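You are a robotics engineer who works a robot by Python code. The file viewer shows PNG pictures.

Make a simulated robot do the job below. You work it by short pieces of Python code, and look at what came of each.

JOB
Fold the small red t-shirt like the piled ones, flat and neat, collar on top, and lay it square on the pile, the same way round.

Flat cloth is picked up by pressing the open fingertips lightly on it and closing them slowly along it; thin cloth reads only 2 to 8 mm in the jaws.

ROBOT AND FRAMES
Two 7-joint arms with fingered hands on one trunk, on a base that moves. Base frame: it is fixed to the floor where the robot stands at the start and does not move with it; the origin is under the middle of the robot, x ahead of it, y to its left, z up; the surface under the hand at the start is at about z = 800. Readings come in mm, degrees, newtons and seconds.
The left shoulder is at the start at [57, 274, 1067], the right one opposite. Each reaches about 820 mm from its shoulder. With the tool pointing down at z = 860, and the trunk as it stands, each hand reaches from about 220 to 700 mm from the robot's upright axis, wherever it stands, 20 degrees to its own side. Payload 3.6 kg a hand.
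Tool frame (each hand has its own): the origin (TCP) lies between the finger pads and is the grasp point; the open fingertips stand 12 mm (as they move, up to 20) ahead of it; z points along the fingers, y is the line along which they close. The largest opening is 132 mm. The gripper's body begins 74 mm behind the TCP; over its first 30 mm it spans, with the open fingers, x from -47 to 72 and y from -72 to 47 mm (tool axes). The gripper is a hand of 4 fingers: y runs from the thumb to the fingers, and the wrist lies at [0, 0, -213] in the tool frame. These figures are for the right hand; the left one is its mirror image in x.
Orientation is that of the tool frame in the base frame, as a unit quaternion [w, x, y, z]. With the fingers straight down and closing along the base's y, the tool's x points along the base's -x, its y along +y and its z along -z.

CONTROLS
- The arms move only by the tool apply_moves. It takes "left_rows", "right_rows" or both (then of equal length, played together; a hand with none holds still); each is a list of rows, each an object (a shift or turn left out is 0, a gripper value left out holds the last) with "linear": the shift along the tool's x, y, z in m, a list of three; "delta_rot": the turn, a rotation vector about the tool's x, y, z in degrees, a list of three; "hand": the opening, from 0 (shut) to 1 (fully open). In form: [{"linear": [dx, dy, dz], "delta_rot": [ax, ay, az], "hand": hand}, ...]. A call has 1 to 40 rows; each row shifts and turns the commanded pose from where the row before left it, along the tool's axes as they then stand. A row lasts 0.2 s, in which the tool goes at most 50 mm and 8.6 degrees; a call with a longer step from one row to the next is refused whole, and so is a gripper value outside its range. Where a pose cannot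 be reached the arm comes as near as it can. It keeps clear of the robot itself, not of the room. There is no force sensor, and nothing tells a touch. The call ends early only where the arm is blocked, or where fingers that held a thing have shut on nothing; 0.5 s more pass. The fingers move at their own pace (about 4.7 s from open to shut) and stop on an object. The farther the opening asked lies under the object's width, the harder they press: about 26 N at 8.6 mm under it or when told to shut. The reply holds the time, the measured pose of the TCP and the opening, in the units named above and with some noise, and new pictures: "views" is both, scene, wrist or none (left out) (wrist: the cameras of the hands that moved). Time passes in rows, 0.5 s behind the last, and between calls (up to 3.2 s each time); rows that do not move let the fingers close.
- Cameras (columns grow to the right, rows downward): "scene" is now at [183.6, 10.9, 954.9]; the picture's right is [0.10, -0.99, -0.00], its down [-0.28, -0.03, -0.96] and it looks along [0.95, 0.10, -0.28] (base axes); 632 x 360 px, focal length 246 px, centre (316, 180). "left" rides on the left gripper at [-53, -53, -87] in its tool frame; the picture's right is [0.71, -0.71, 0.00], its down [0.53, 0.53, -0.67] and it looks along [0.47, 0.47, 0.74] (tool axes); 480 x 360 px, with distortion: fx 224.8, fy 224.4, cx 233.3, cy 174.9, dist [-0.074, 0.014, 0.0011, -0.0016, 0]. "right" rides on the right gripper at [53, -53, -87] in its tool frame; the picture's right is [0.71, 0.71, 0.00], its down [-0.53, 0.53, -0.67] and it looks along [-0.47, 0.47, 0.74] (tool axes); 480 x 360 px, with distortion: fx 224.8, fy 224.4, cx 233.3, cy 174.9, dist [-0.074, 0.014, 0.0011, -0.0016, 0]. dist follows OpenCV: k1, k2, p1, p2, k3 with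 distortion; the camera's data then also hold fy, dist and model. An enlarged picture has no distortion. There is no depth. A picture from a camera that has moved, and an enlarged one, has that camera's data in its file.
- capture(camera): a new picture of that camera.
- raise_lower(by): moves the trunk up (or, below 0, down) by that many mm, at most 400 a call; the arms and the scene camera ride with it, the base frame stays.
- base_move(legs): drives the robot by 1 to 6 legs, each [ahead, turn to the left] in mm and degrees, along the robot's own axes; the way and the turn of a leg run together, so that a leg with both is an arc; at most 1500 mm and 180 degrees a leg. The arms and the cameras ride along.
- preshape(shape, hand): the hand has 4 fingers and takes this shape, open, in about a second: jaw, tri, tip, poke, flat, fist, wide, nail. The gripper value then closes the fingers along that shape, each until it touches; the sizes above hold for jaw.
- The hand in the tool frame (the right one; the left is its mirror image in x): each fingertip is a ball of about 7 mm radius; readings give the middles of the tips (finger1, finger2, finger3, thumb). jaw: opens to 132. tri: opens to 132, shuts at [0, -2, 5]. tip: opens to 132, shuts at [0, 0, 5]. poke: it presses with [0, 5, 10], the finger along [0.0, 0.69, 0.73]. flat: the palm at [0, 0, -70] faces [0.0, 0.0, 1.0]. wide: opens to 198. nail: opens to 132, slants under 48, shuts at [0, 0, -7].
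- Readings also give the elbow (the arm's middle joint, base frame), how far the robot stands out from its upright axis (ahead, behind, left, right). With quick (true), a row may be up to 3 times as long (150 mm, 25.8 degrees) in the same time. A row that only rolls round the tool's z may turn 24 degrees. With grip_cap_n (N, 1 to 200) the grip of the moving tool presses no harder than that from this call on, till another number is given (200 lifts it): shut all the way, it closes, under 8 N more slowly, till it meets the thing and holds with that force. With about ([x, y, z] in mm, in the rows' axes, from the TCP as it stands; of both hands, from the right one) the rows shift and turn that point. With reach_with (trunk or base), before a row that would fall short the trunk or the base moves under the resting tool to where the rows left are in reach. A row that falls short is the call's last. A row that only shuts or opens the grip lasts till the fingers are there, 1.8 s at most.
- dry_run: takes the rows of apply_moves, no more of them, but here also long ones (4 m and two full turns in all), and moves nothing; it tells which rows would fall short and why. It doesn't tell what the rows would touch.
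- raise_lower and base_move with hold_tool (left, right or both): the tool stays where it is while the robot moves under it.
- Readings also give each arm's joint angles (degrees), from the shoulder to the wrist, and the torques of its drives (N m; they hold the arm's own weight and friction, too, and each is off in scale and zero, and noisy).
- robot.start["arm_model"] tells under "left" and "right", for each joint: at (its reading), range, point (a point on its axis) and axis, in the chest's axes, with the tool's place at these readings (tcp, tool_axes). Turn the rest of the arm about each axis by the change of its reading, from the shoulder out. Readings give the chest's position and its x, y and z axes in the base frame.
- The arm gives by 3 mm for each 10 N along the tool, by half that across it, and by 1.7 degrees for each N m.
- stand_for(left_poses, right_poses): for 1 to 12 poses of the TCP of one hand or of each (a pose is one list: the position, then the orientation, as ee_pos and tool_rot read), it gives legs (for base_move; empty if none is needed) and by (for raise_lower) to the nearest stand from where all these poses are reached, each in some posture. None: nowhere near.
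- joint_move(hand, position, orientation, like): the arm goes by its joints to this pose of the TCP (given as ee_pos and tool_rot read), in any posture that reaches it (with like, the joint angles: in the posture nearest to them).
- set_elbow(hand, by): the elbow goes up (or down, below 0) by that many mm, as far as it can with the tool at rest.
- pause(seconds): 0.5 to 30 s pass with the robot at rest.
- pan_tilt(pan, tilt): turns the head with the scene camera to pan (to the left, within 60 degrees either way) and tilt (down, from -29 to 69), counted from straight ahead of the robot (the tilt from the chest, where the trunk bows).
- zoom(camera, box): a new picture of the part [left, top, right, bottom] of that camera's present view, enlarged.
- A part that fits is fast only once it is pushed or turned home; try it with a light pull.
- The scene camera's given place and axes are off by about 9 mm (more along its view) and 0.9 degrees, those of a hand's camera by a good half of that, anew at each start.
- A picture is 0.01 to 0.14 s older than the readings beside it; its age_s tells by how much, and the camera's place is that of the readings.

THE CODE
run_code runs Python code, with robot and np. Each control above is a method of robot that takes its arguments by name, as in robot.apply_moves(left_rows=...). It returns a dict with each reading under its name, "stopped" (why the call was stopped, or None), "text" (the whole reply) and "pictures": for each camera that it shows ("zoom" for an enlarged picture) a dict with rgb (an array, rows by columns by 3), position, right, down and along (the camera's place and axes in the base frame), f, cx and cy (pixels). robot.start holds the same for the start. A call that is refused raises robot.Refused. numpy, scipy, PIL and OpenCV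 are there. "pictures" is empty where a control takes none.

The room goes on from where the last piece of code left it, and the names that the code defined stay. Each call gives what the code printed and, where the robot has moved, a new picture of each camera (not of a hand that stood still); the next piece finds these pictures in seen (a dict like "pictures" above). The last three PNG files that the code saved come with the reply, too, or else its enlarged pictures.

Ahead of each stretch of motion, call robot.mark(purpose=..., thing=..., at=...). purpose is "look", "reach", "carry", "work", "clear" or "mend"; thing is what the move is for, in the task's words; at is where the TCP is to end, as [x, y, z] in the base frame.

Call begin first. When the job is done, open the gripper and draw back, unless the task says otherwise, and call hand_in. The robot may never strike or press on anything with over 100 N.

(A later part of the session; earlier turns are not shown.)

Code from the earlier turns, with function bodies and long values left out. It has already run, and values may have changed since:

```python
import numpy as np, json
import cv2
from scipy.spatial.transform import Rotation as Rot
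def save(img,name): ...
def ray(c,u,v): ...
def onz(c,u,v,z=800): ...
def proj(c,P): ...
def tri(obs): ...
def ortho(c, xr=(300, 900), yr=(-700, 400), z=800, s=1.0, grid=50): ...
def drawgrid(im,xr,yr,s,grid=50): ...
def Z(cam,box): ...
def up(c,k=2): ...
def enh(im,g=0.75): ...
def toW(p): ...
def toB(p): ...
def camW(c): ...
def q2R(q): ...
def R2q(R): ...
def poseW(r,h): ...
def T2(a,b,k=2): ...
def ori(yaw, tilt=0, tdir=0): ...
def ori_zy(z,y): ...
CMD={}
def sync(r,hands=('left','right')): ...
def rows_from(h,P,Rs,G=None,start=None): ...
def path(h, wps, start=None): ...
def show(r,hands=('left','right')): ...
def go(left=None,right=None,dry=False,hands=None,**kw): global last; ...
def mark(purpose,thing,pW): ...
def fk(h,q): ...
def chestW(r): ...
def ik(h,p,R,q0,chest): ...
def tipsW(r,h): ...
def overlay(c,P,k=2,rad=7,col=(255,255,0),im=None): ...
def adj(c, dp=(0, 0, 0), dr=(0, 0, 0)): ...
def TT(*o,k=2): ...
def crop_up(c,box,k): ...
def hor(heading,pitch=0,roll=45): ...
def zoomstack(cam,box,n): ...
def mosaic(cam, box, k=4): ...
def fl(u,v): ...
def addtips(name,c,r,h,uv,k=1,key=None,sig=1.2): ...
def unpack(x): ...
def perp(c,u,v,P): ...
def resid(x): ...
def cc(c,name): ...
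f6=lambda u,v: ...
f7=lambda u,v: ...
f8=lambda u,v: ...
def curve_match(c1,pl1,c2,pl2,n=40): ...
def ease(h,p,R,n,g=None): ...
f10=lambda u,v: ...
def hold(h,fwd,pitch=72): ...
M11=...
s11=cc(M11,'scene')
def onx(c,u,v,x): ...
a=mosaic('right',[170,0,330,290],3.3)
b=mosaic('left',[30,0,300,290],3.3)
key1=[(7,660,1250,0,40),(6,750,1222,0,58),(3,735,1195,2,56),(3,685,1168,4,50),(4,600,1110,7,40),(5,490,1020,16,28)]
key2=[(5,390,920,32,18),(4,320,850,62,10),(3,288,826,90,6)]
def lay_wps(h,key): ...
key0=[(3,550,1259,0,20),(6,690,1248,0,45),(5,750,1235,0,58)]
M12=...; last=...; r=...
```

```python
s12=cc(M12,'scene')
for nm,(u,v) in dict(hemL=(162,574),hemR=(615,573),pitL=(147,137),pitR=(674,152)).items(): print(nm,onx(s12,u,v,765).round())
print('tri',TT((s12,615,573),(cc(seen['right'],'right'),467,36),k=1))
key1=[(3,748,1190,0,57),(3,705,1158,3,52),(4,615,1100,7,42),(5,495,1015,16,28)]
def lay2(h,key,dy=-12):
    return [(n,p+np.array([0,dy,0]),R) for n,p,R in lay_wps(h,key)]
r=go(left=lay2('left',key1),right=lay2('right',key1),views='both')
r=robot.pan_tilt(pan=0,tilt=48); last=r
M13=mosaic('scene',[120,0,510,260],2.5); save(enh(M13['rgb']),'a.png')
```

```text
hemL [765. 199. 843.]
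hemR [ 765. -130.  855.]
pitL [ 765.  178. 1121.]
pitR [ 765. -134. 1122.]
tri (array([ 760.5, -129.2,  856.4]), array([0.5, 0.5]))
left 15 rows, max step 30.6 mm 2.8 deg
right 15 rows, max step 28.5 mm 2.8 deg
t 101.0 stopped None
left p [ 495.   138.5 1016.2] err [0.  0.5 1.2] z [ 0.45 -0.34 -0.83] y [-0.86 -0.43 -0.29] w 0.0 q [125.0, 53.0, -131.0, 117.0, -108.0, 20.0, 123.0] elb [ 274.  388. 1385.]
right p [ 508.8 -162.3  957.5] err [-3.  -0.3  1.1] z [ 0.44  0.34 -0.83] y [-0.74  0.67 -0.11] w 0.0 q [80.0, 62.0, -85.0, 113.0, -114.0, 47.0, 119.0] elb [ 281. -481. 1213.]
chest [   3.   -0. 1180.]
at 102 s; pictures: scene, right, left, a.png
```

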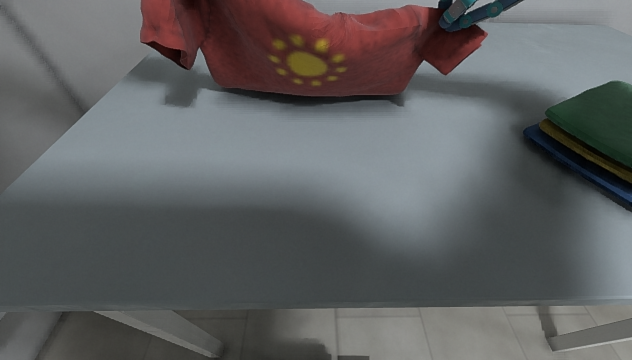

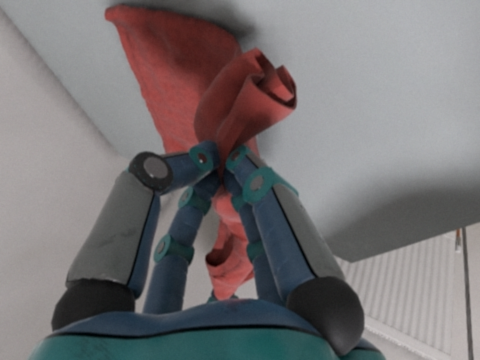

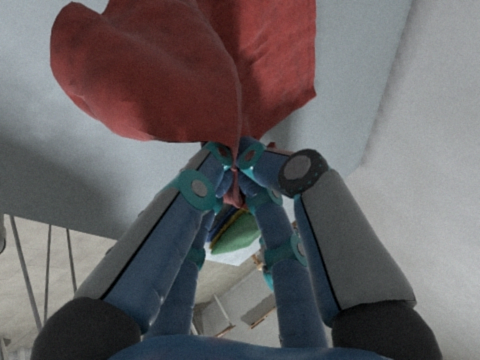

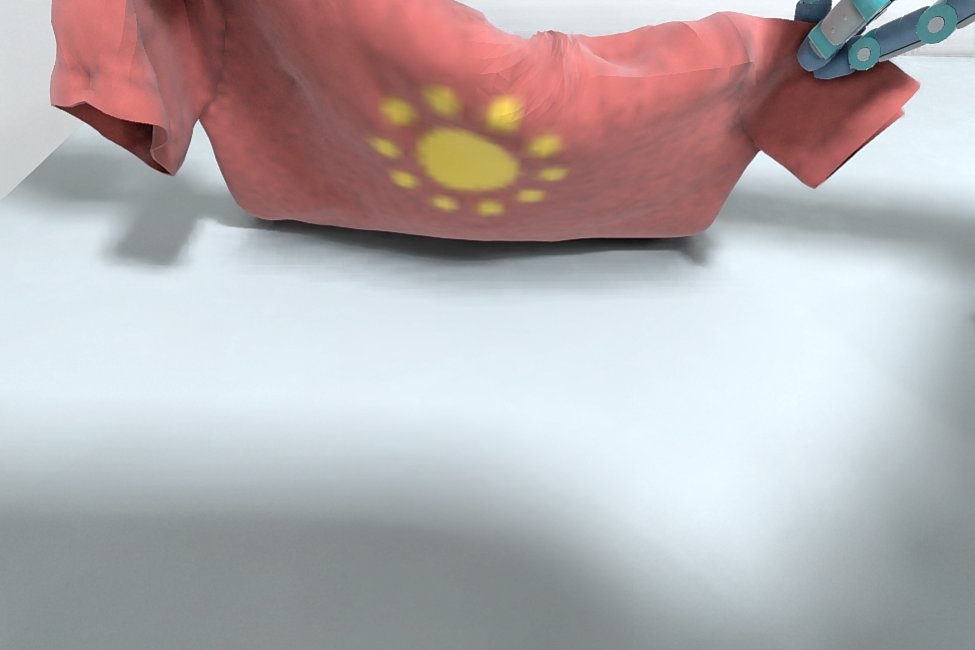

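```python
def lay3(h,key,dy=-12):
    out=[]
    for n,x,z,al,fw,pl in key:
        a=np.radians(al)
        p=np.array([x,150.+dy,z]) if h=='left' else np.array([x+61*np.sin(a),-150.+dy,z-61*np.cos(a)])
        R=hold(h,fw,pl if h=='left' else 75)
        if h=='left': R=Rot.from_rotvec(R[:,2]*np.radians(22)).as_matrix()@R
        out.append((n,p,R))
    return out
key2=[(4,420,945,28,26,85),(3,372,898,42,24,92)]
key3=[(4,320,850,62,16,92),(4,290,828,90,8,88)]
r=go(left=lay3('left',key2+key3),right=lay3('right',key2+key3),dry=True)
if 'every row is in reach' in r['text']:
    r=go(left=lay3('left',key2),right=lay3('right',key2),views='both')
    M14=mosaic('scene',[40,0,560,280],2.4); save(enh(M14['rgb']),'a.png')
```

```text
left 15 rows, max step 27.0 mm 3.9 deg
right 15 rows, max step 24.9 mm 2.0 deg
every row is in reach
left fingertips at the last pose, as now bent (base frame): [[496.0, 224.0, 818.0], [489.0, 216.0, 820.0], [499.0, 210.0, 822.0], [503.0, 219.0, 823.0]]
right fingertips at the last pose, as now bent (base frame): [[494.0, -89.0, 820.0], [495.0, -81.0, 824.0], [505.0, -81.0, 827.0], [504.0, -93.0, 823.0]]
left 7 rows, max step 27.0 mm 3.9 deg
right 7 rows, max step 24.9 mm 1.3 deg
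t 104.3 stopped None
left p [371.7 138.4 898.4] err [-0.3  0.4  0.4] z [ 0.41  0.03 -0.91] y [-0.84 -0.39 -0.39] w 0.0 q [106.0, 38.0, -118.0, 131.0, -126.0, 61.0, 150.0] elb [ 336.  335. 1294.]
right p [ 409.2 -162.2  854.8] err [-3.6 -0.2  2.1] z [ 0.39  0.26 -0.88] y [-0.72  0.68 -0.11] w 0.0 q [67.0, 58.0, -89.0, 126.0, -138.0, 56.0, 139.0] elb [ 274. -484. 1148.]
chest [   3.   -0. 1181.]
at 105 s; pictures: scene, right, left, a.png
```

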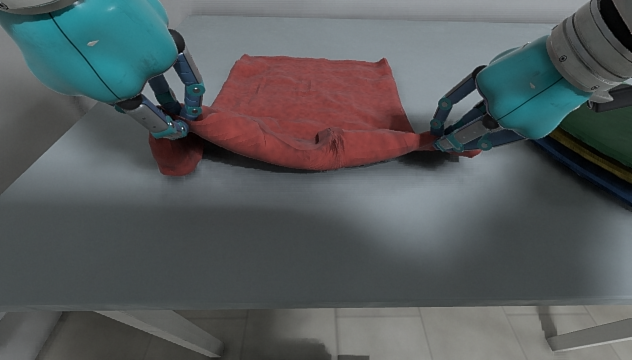

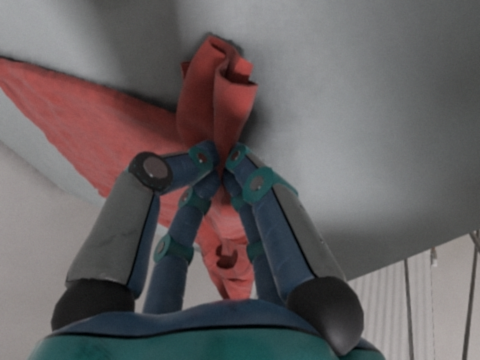

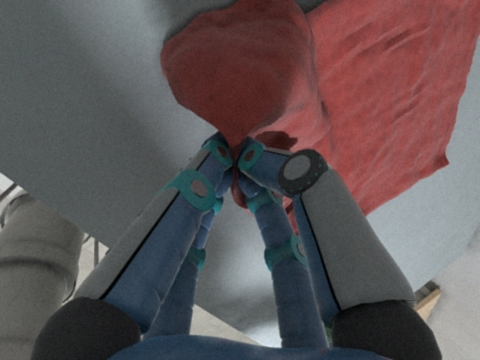

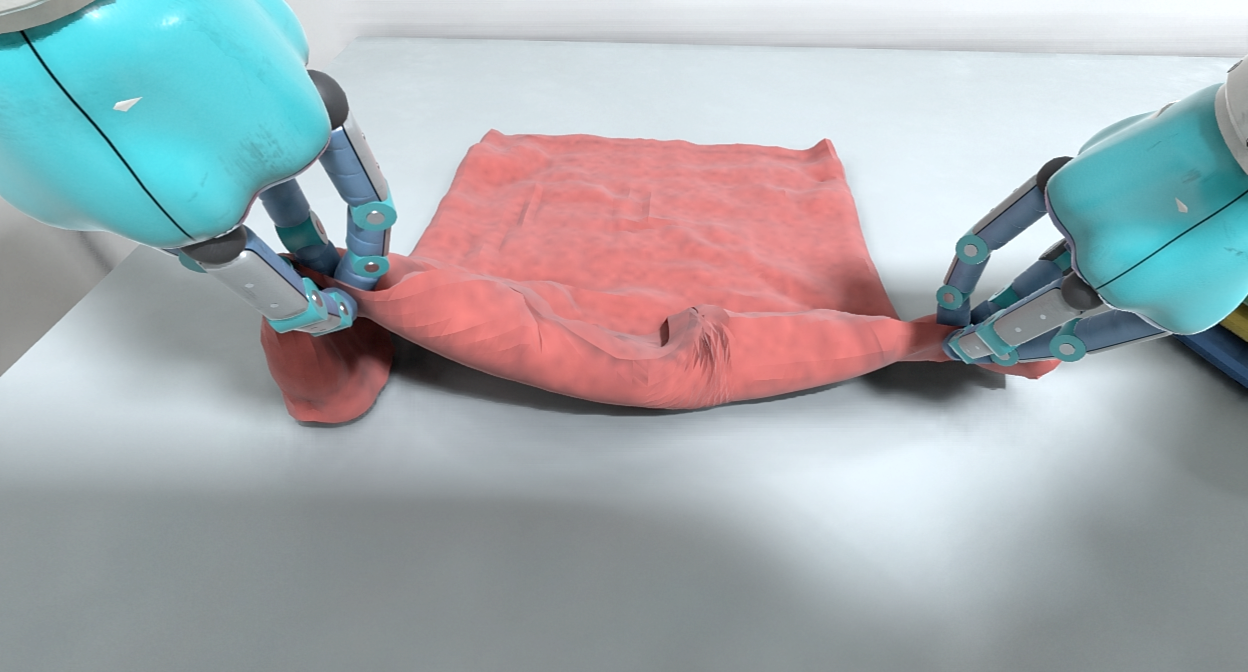

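```python
def lay4(h,key):
    out=[]
    for k in key:
        out+=lay3(h,[k[:6]],dy=k[6])
    return out
key3=[(4,368,903,42,24,92,38),(3,352,876,52,20,92,28),(3,320,848,66,14,92,2),(4,290,828,90,8,88,-12)]
r=go(left=lay4('left',key3),right=lay4('right',key3),dry=True)
if 'every row is in reach' in r['text']:
    r=go(left=lay4('left',key3),right=lay4('right',key3),views='both')
    M15=mosaic('scene',[40,40,560,330],2.4); save(enh(M15['rgb']),'a.png')
    save(np.hstack([enh(up(r['pictures']['left'],1.5)),enh(up(r['pictures']['right'],1.5))]),'b.png')
```

```text
left 14 rows, max step 20.1 mm 2.0 deg
right 14 rows, max step 20.1 mm 2.0 deg
every row is in reach
left fingertips at the last pose, as now bent (base frame): [[496.0, 224.0, 818.0], [489.0, 216.0, 820.0], [499.0, 210.0, 822.0], [503.0, 219.0, 823.0]]
right fingertips at the last pose, as now bent (base frame): [[494.0, -89.0, 820.0], [495.0, -81.0, 824.0], [505.0, -81.0, 827.0], [504.0, -94.0, 823.0]]
left 14 rows, max step 20.1 mm 2.0 deg
right 14 rows, max step 20.1 mm 2.0 deg
t 108.2 stopped None
left p [290.7 137.7 828.7] err [ 0.7 -0.3  0.7] z [ 0.15 -0.04 -0.99] y [-0.91 -0.4  -0.12] w 0.0 q [92.0, 38.0, -117.0, 132.0, -126.0, 57.0, 148.0] elb [ 346.  357. 1219.]
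right p [ 347.5 -162.6  830.4] err [-3.5 -0.6  2.4] z [ 0.13  0.26 -0.96] y [-0.72  0.69  0.09] w 0.0 q [67.0, 58.0, -91.0, 126.0, -122.0, 54.0, 134.0] elb [ 275. -482. 1146.]
chest [ 3.00e+00 -1.00e+00  1.18e+03]
at 108 s; pictures: scene, right, left, a.png, b.png
```

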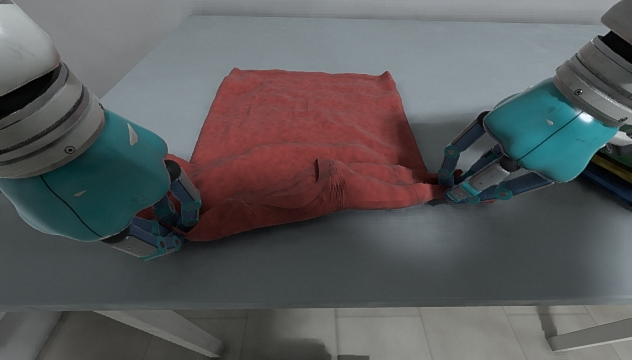

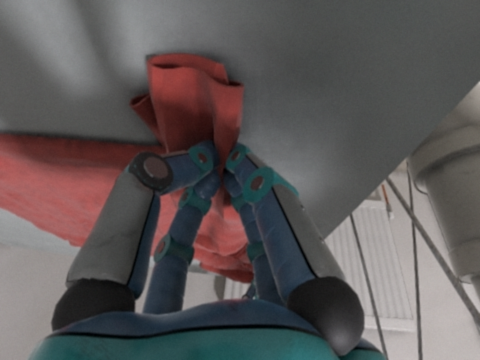

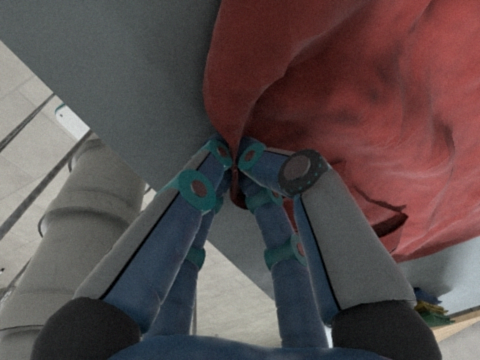

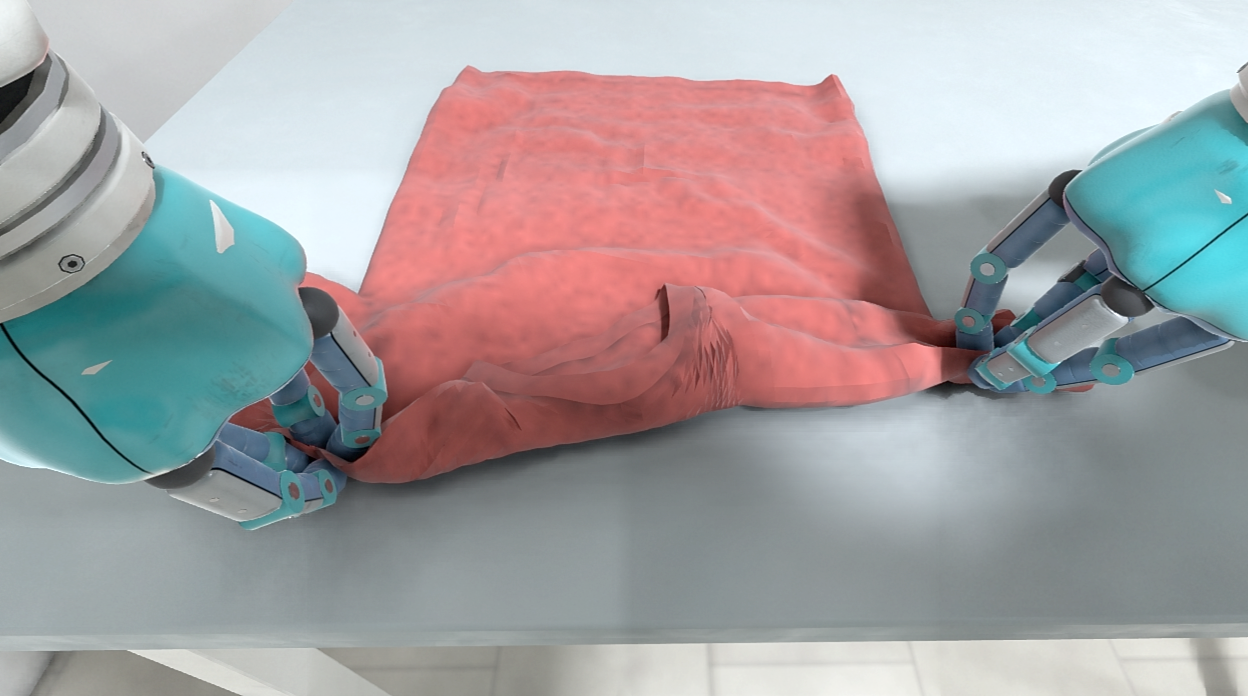

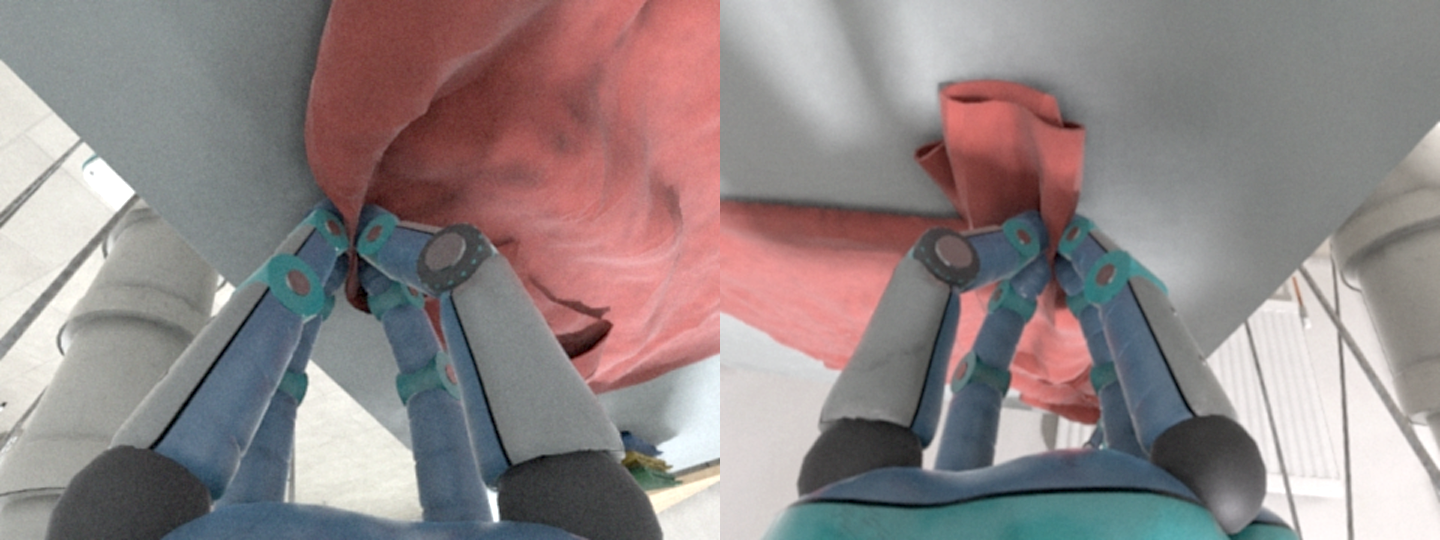

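```python
print(last['time'], {h:CMD[h][0].round() for h in CMD})
pR,RRc=CMD['right']
mark('clear','red t-shirt sleeve',[340,-130,930])
w=[(1,None,None,36),(1,None,None),(3,pR+[-3,-3,45],None),(4,[340,-135,935],hold('right',0,72),44)]
r=go(right=w,dry=True)
if 'every row is in reach' in r['text']:
    r=go(right=w,views='both')
    M16=mosaic('scene',[120,40,560,300],2.8); save(enh(M16['rgb']),'a.png')
    s16=cc(M16,'scene'); save(enh(ortho(s16,(220,740),(-300,280),808,1.8)),'b.png')
    MR16=mosaic('right',[100,0,400,280],3); save(enh(MR16['rgb'],0.6)[::-1,::-1],'c.png')
```

```text
108.2 {'left': array([290., 138., 828.]), 'right': array([ 351., -162.,  828.])}
right 9 rows, max step 19.7 mm 2.1 deg
every row is in reach
right fingertips at the last pose, as now bent (base frame): [[488.0, -60.0, 927.0], [489.0, -52.0, 932.0], [500.0, -52.0, 932.0], [498.0, -65.0, 929.0]]
right 9 rows, max step 19.7 mm 2.1 deg
t 111.2 stopped None
right p [ 337.1 -135.3  937.5] err [-2.9 -0.3  2.5] z [-0.    0.31 -0.95] y [-0.71  0.67  0.22] w 43.7 q [79.0, 61.0, -83.0, 129.0, -94.0, 59.0, 129.0] elb [ 283. -478. 1209.]
chest [ 3.000e+00 -1.000e+00  1.181e+03]
at 111 s; pictures: scene, right, a.png, b.png, c.png
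```

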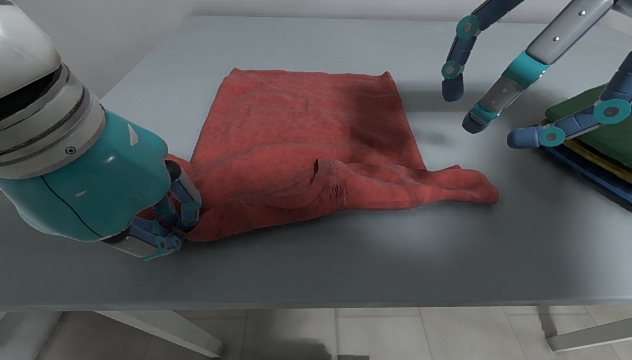

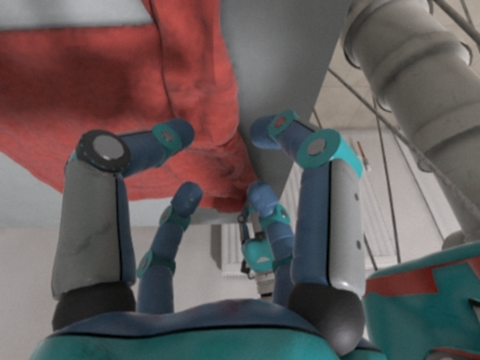

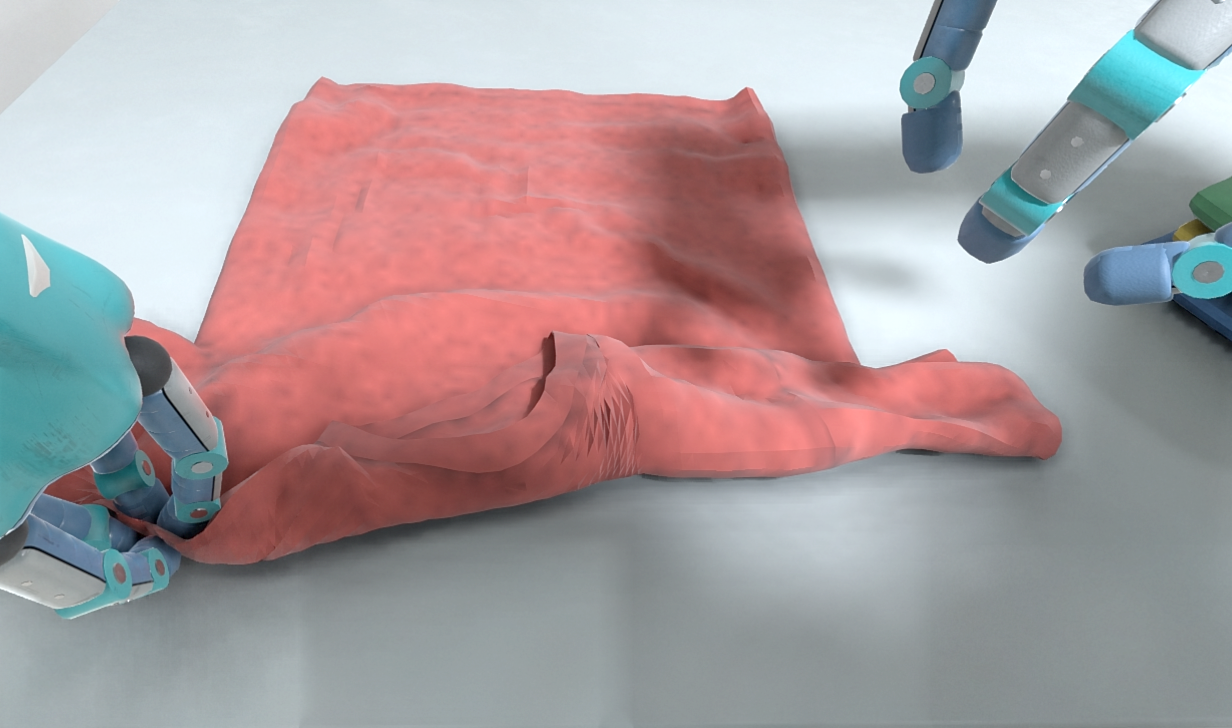

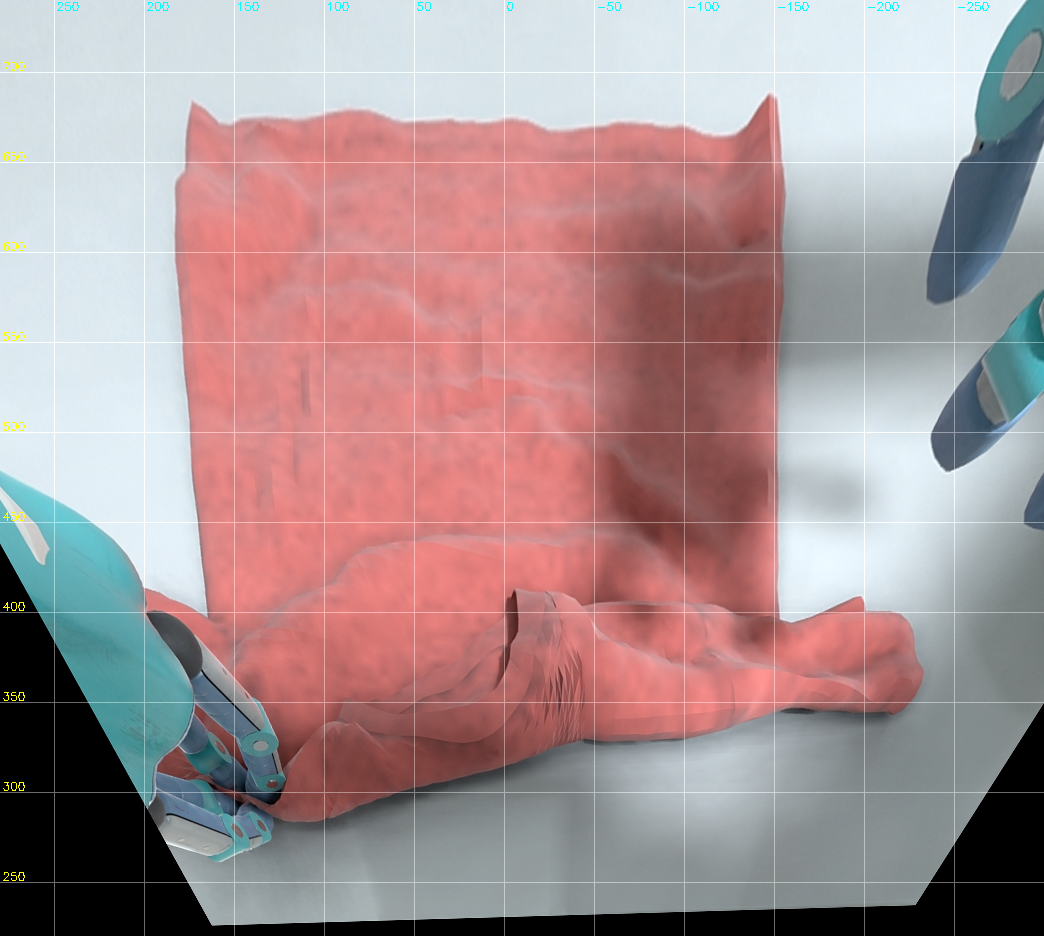

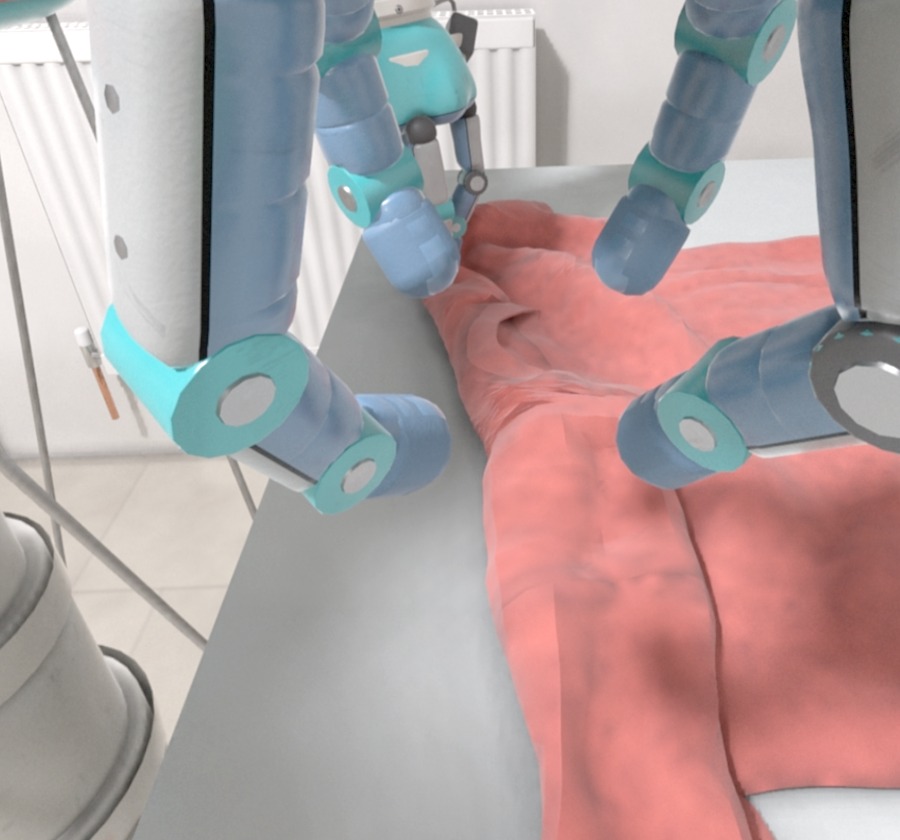

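```python
za=Z('scene',[285,145,395,220]); zb=Z('scene',[380,145,510,220]); 
zc=Z('right',[130,20,280,190])
def loc(im,s=25,g=2.0):
    x=im.astype(np.float32); b=cv2.GaussianBlur(x,(0,0),s); y=b+g*(cv2.GaussianBlur(x,(0,0),0.8)-b)
    return np.clip(y*235/np.percentile(b,99.5),0,255).astype(np.uint8)
save(loc(up(za)),'a.png');save(loc(up(zb)),'b.png');save(loc(up(zc))[::-1,::-1],'c.png')
```

```text
at 111 s; pictures: a.png, b.png, c.png
```

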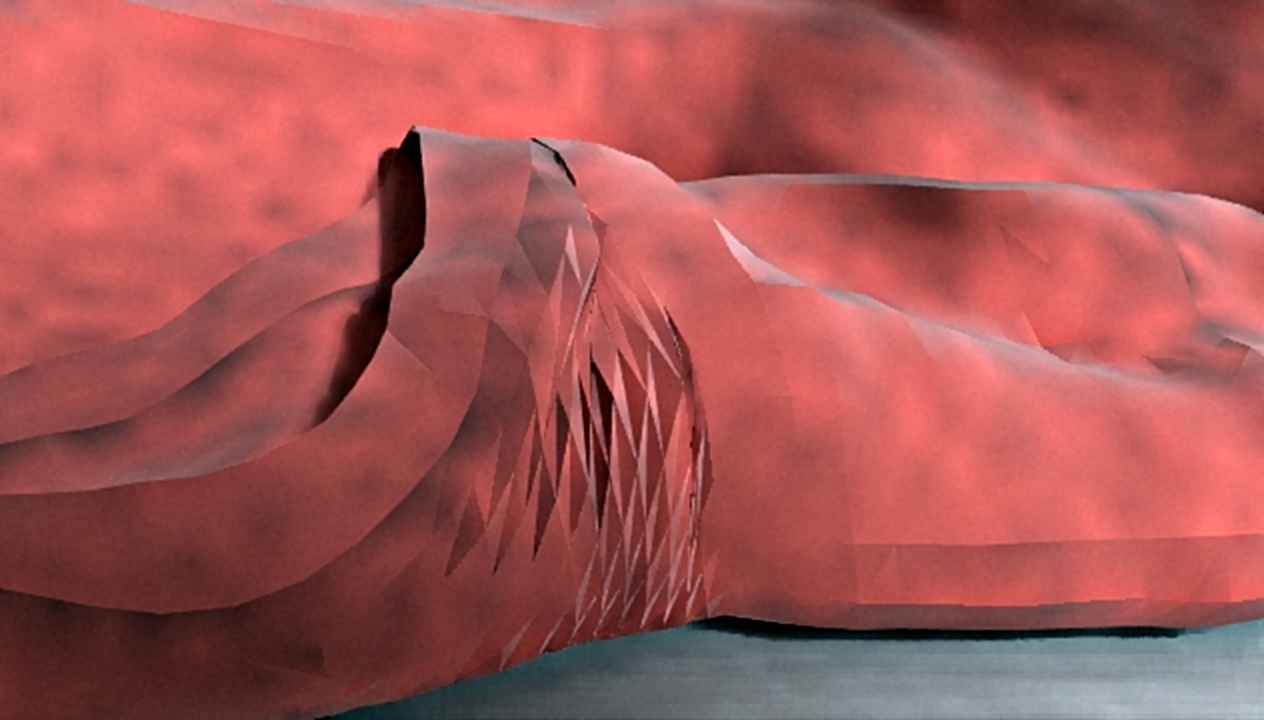

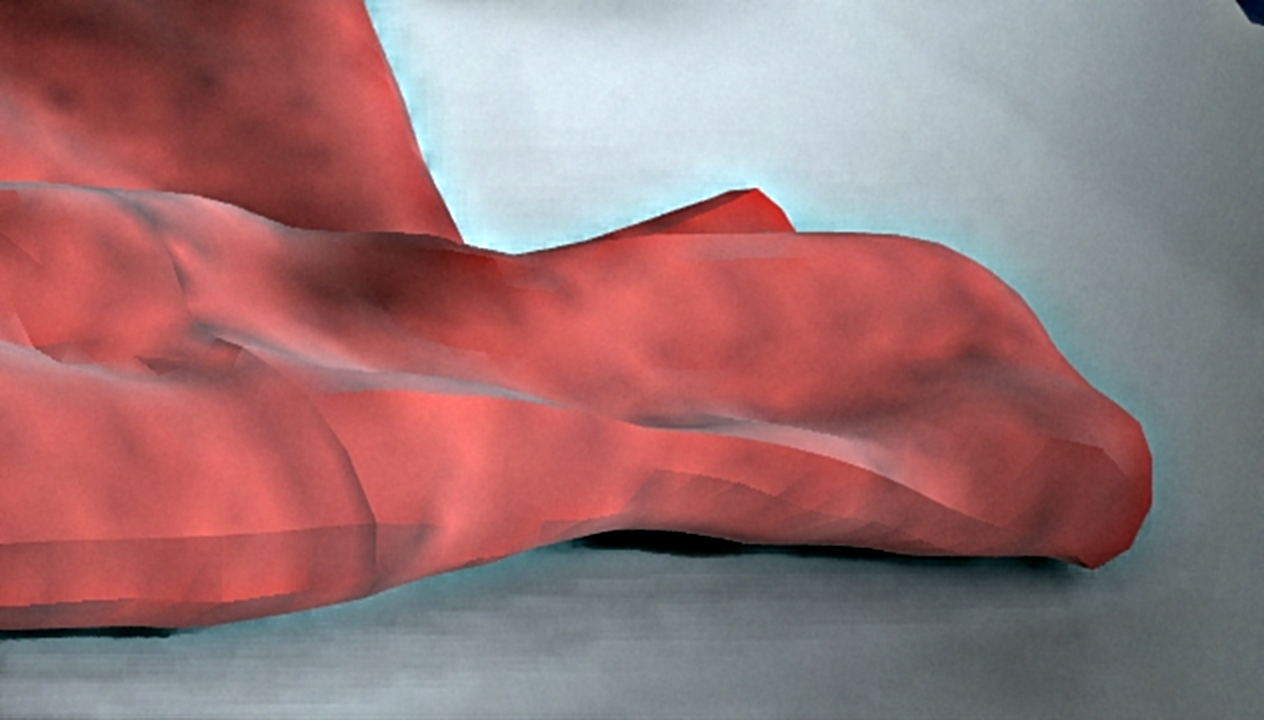

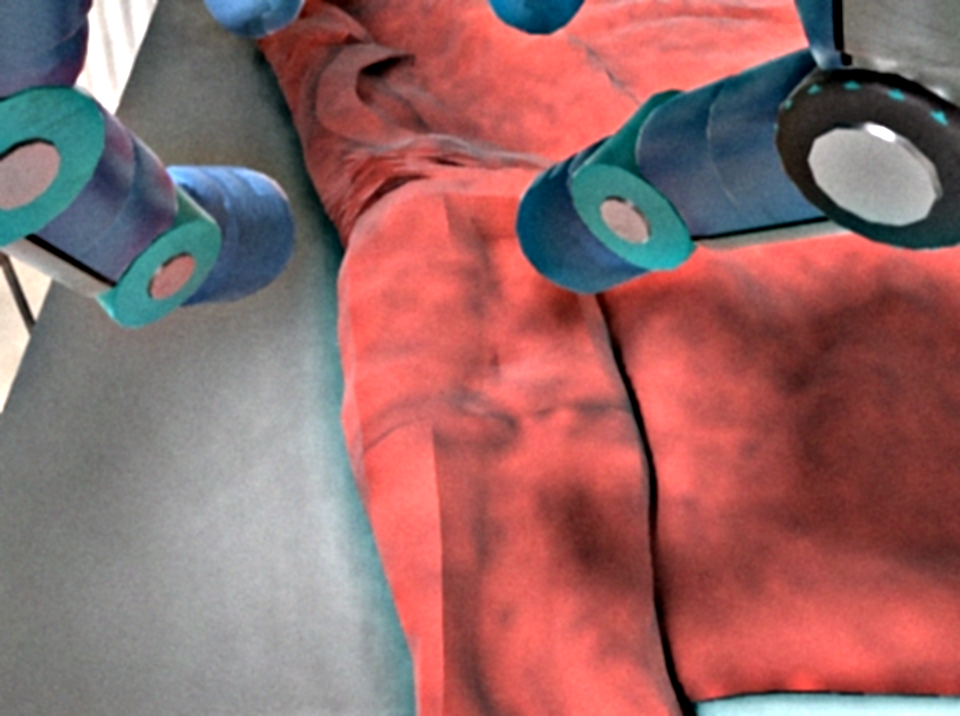

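```python
b_=cc(zb,'scene'); c_=cc(zc,'right'); Hc,Wc=zc['rgb'].shape[:2]; print(Hc,Wc)
fc=lambda u,v:(c_,(2*Wc-1-u),(2*Hc-1-v))
print('junction',TT((b_,205,328),fc(485,410)))
print('armhole near',TT((b_,375,530),fc(365,448)))
print('armhole far',TT((b_,125,192),fc(632,408)))
print('ridge',TT((b_,315,395),fc(432,425)))
print('side edge',TT((b_,462,243),fc(690,700)))
print(curve_match(b_,[(u/2,v/2) for u,v in [(370,10),(410,120),(440,195)]],c_,[(fc(u,v)[1]/2,fc(u,v)[2]/2) for u,v in [(690,700),(800,695),(959,692)]]))
# table height from the front edge
S16=cc(seen['scene'],'scene');R16=cc(seen['right'],'right')
print(curve_match(S16,[(200,304),(316,301),(430,300)],R16,[(345,30),(330,65),(315,105)]))
for z in (795,800,805): print(z,onz(S16,316,300,z).round(),onz(R16,345,30,z).round(),onz(R16,315,105,z).round())
```

```text
358 480
junction (array([ 357.2, -102.7,  831.5]), array([0., 0.]))
armhole near (array([ 329.3, -114.4,  832.4]), array([2.4, 2.4]))
armhole far (array([389.2, -99.5, 825.5]), array([2.3, 2.3]))
ridge (array([ 344.3, -110.9,  836.1]), array([1., 1.]))
side edge (array([ 390.7, -150.1,  812.4]), array([0.8, 0.8]))
[(array([ 439., -149.,  813.]), 0.3), (array([ 417., -150.,  812.]), 0.0), (array([ 402., -150.,  812.]), 0.0)]
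[(array([212.,  76., 726.]), 54.4), (array([229., -18., 771.]), 13.6), (array([ 236., -114.,  801.]), 0.1)]
795 [234.  -9. 795.] [ 232. -137.  795.] [232. -50. 795.]
800 [233.  -9. 800.] [ 234. -140.  800.] [235. -55. 800.]
805 [232.  -9. 805.] [ 237. -142.  805.] [237. -59. 805.]
at 111 s; pictures: none, as the robot has not moved
```

```python
mark('reach','red t-shirt right shoulder',[358,-105,828])
r=robot.preshape(shape='tip',hand='right')
Rg=ori(180,0)
w=[(8,[358,-105,890],Rg,30),(5,[358,-105,860],None),(1,None,None,30)]
r=go(right=w,dry=True)
if 'every row is in reach' in r['text']:
    r=go(right=w,views='both'); print(r['right_fingertips'])
    save(loc(up(Z('right',[130,20,350,220])),g=1.4)[::-1,::-1],'a.png')
    save(loc(up(Z('scene',[300,100,540,235])),g=1.4),'b.png')
```

```text
right 14 rows, max step 8.8 mm 6.0 deg
every row is in reach
right fingertips at the last pose, as now bent (base frame): [[498.0, -124.0, 869.0], [445.0, -20.0, 856.0], [532.0, 60.0, 869.0], [586.0, -46.0, 856.0]]
right 14 rows, max step 8.8 mm 6.0 deg
t 115.4 stopped None
right p [ 354.6 -105.1  862.1] err [-3.4 -0.1  2.1] z [-0.01  0.   -1.  ] y [-1.    0.    0.01] w 28.6 q [84.0, 39.0, -94.0, 114.0, -100.0, 69.0, 93.0] elb [ 341. -375. 1184.]
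chest [ 3.000e+00 -1.000e+00  1.181e+03]
[[93.9, 0.1, -7.9], [0.1, 21.0, 4.6], [-95.1, 0.2, -8.4], [0.7, -21.5, 5.7]]
at 115 s; pictures: scene, right, a.png, b.png
```

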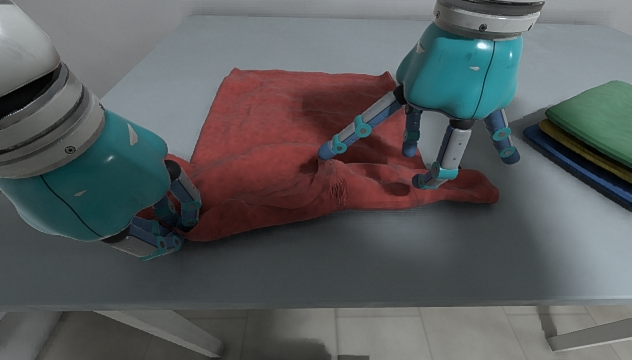

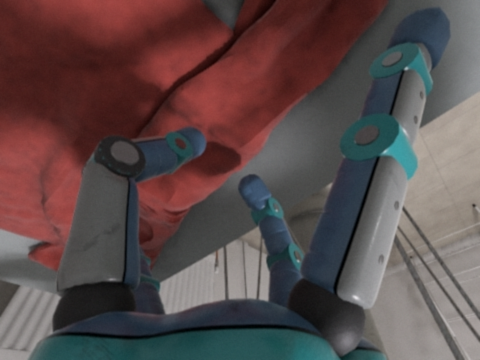

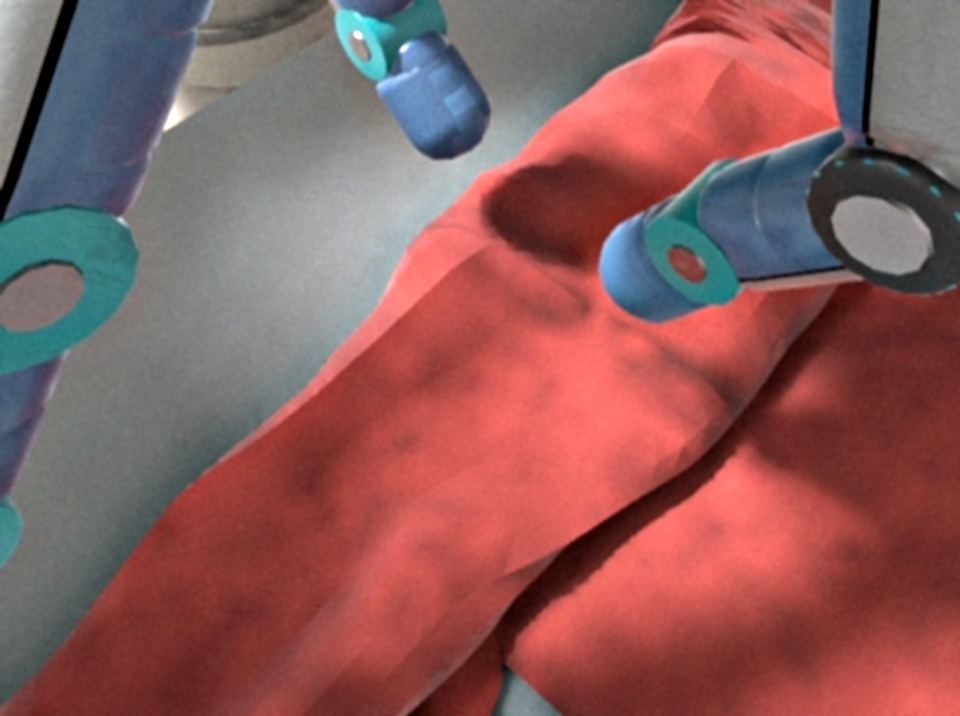

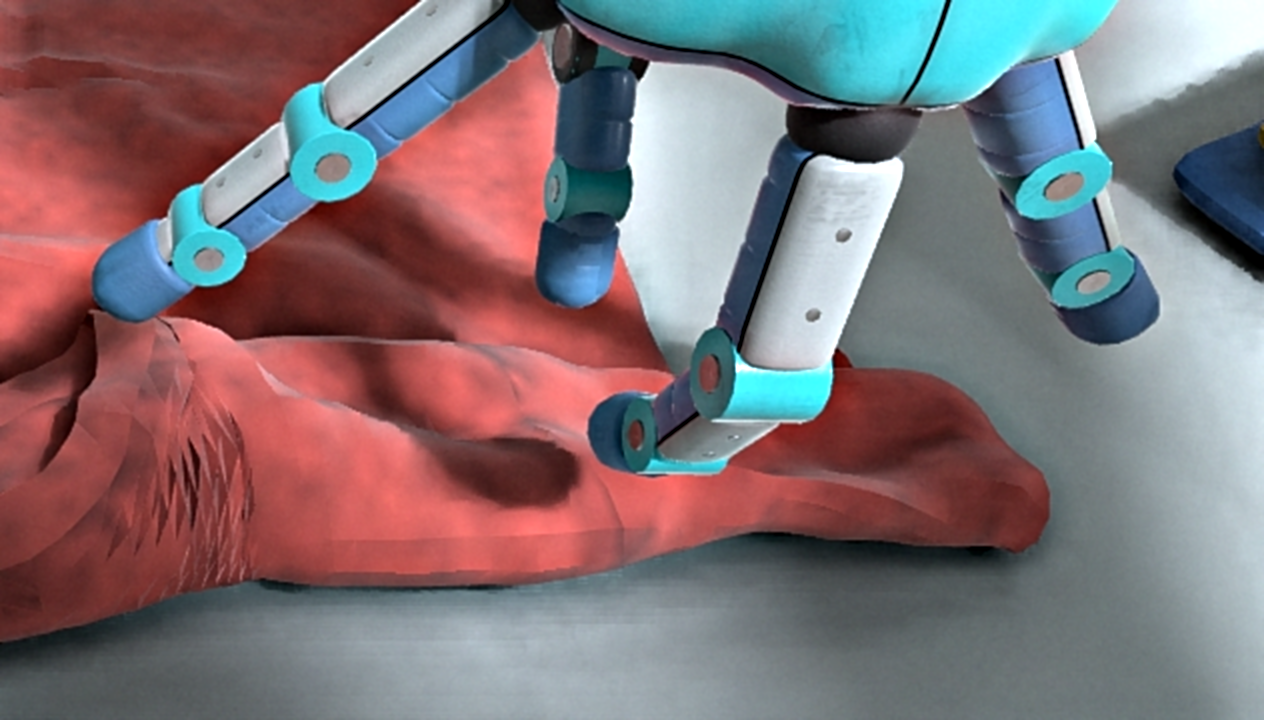

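```python
sync(last,['right'])
r=go(right=[(3,[358,-105,827],Rg),(1,None,None,14),(1,None,None,0),(1,None,None)],views='wrist'); print(r['right_fingertips'])
save(loc(up(Z('right',[130,60,350,225])),g=1.4)[::-1,::-1],'a.png')
mark('work','red t-shirt: turn the shoulder flap back',[280,-135,840])
r=go(right=[(4,[345,-112,868],None)],views='both'); print(r['right_fingertips'])
save(loc(up(Z('scene',[260,90,540,250])),g=1.4),'b.png')
save(loc(up(Z('right',[110,40,370,235])),g=1.4)[::-1,::-1],'c.png')
```

```text
right 6 rows, max step 18.3 mm 0.2 deg
t 118.5 stopped stopped in row 5 (right hand): the held thing left the tool; the commanded pose is now the measured one
right p [ 357.8 -105.   827.4] err [-0.2  0.   0.4] z [-0. -0. -1.] y [-1.  0.  0.] w 0.0 q [80.0, 37.0, -97.0, 110.0, -104.0, 67.0, 93.0] elb [ 340. -368. 1161.]
chest [ 3.000e+00 -1.000e+00  1.181e+03]
time: 118.5
left_ee_pos: [496.4, 217.8, 828.7]
left_tool_rot: [-0.018, 0.778, -0.623, 0.074]
left_gripper_width: 0.0
left_shape: jaw
left_fingertips: [[-7.4, 0.1, 9.6], [-0.1, 7.4, 6.6], [8.1, -0.3, 6.7], [0.0, -6.6, 6.8]]
left_joint angles: [93.1, 37.1, -117.8, 131.9, -126.6, 56.2, 148.4]
left_joint torques: [12.27, 2.59, 1.66, 0.68, -0.23, 0.08, 0.04]
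left_elbow: [590.0, 420.1, 1223.0]
right_ee_pos: [518.0, -33.1, 827.4]
right_tool_rot: [-0.002, -0.639, 0.769, -0.001]
right_gripper_width: 0.0
right_shape: tip
right_fingertips: [[87.9, 0.2, -1.6], [0.3, 4.9, 7.9], [-86.9, 0.3, -2.2], [0.2, -0
[[87.9, 0.2, -1.6], [0.3, 4.9, 7.9], [-86.9, 0.3, -2.2], [0.2, -0.2, 3.9]]
right 4 rows, max step 10.8 mm 0.0 deg
t 120.0 stopped None
right p [ 345.3 -113.   867.7] err [ 0.3 -1.  -0.3] z [ 0. -0. -1.] y [-1.  0. -0.] w 0.0 q [84.0, 41.0, -94.0, 117.0, -101.0, 70.0, 95.0] elb [ 338. -382. 1187.]
chest [ 3.000e+00 -1.000e+00  1.181e+03]
[[87.3, -0.7, -2.0], [-0.4, 6.3, 6.9], [-87.4, 0.7, -3.1], [0.2, -2.9, 4.7]]
at 120 s; pictures: scene, right, a.png, b.png, c.png
```

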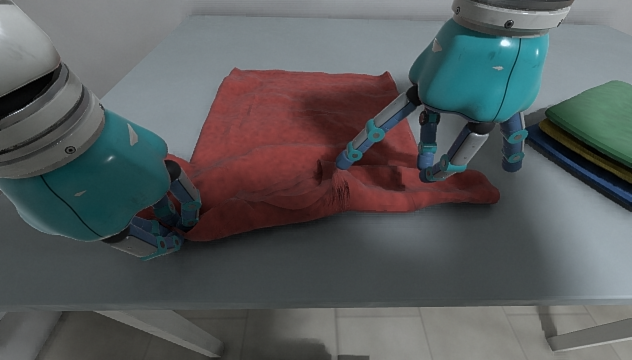

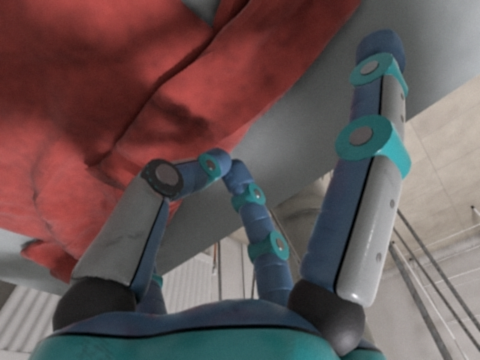

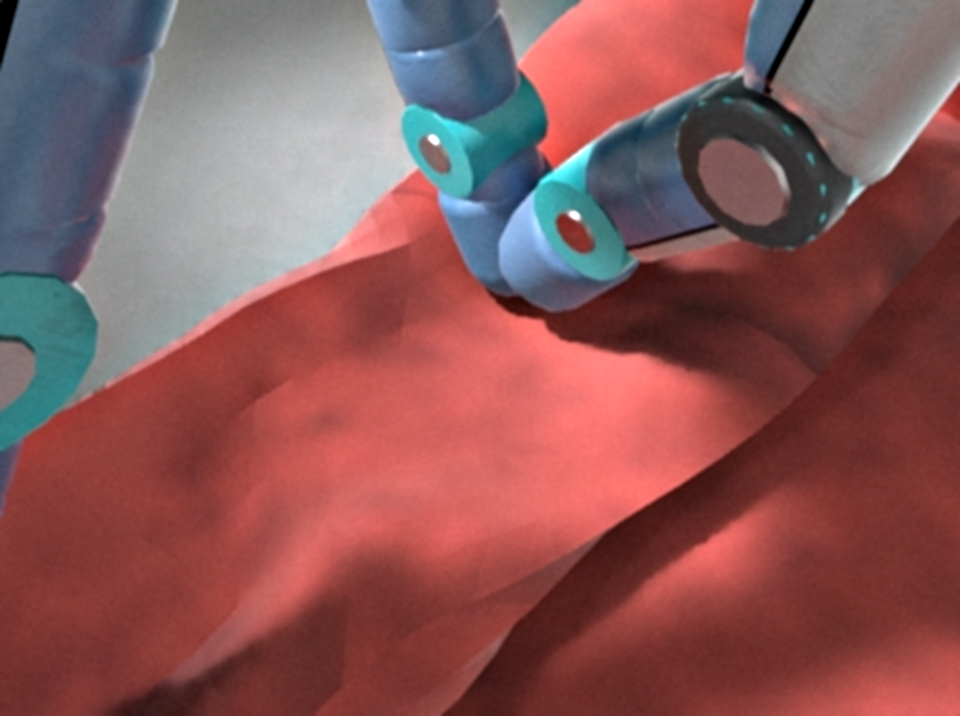

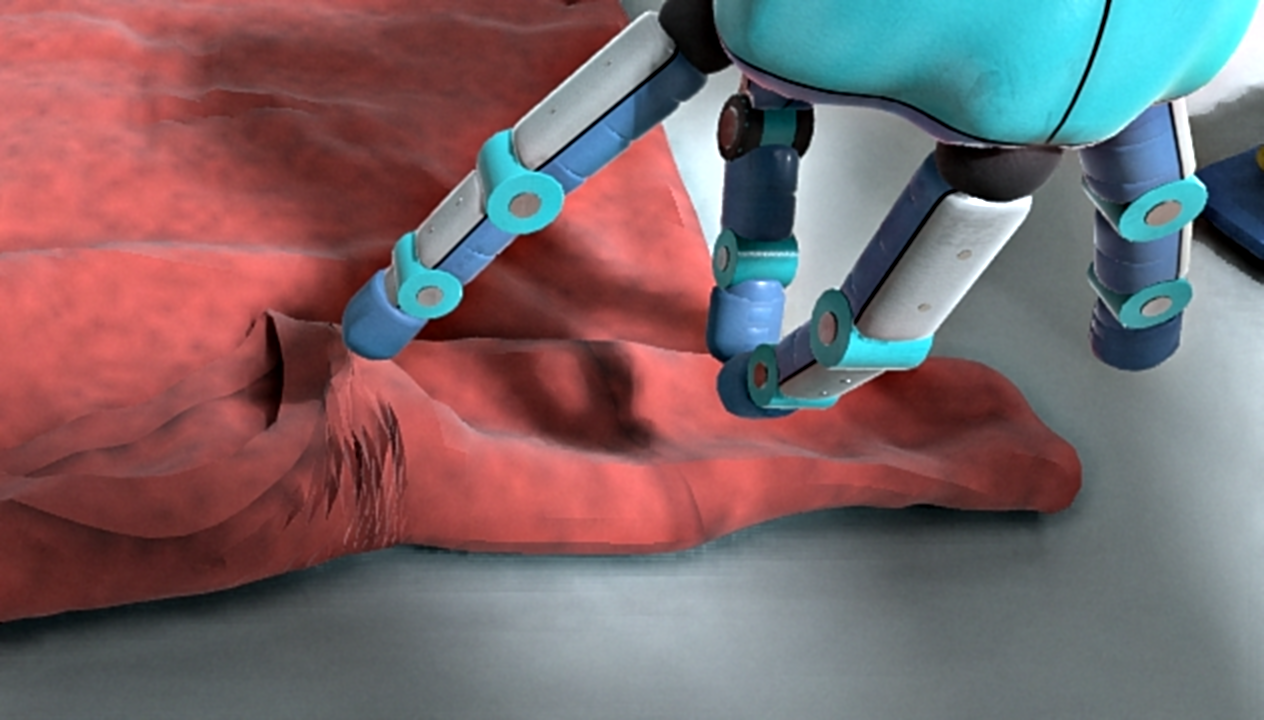

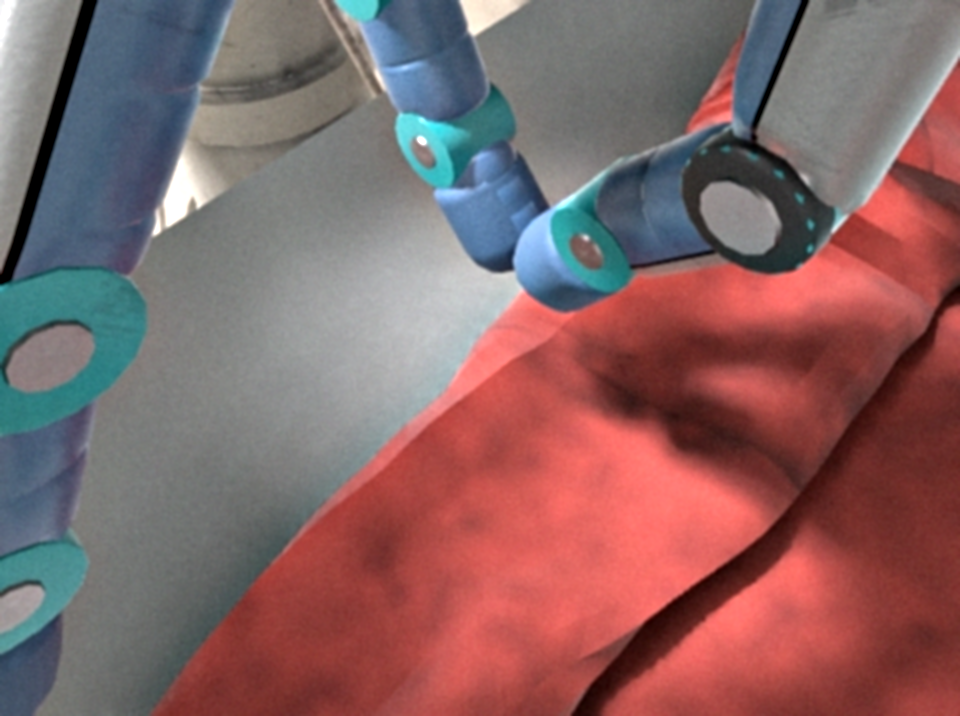

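```python
mark('mend','red t-shirt right shoulder',[359,-104,817])
r=go(right=[(1,None,None,36),(3,[359,-104,845],Rg),(3,[359,-104,818],None)],views='both'); print(r['right_fingertips'],r['right_joint torques'])
save(loc(up(Z('right',[130,60,350,225])),g=1.4)[::-1,::-1],'a.png')
save(loc(up(Z('scene',[300,110,520,235])),g=1.4),'b.png')
```

```text
right 7 rows, max step 12.1 mm 0.1 deg
t 122.5 stopped None
right p [ 358.8 -104.1  819.6] err [-0.2 -0.1  1.6] z [ 0. -0. -1.] y [-1.  0. -0.] w 36.4 q [79.0, 36.0, -96.0, 109.0, -105.0, 67.0, 92.0] elb [ 340. -366. 1153.]
chest [ 3.000e+00 -1.000e+00  1.181e+03]
[[95.9, -0.1, -9.4], [0.4, 24.2, 5.1], [-95.2, 0.3, -7.8], [-0.1, -25.1, 5.2]] [10.15, 4.96, 3.18, 1.34, -0.08, -0.26, 0.01]
at 122 s; pictures: scene, right, a.png, b.png
```

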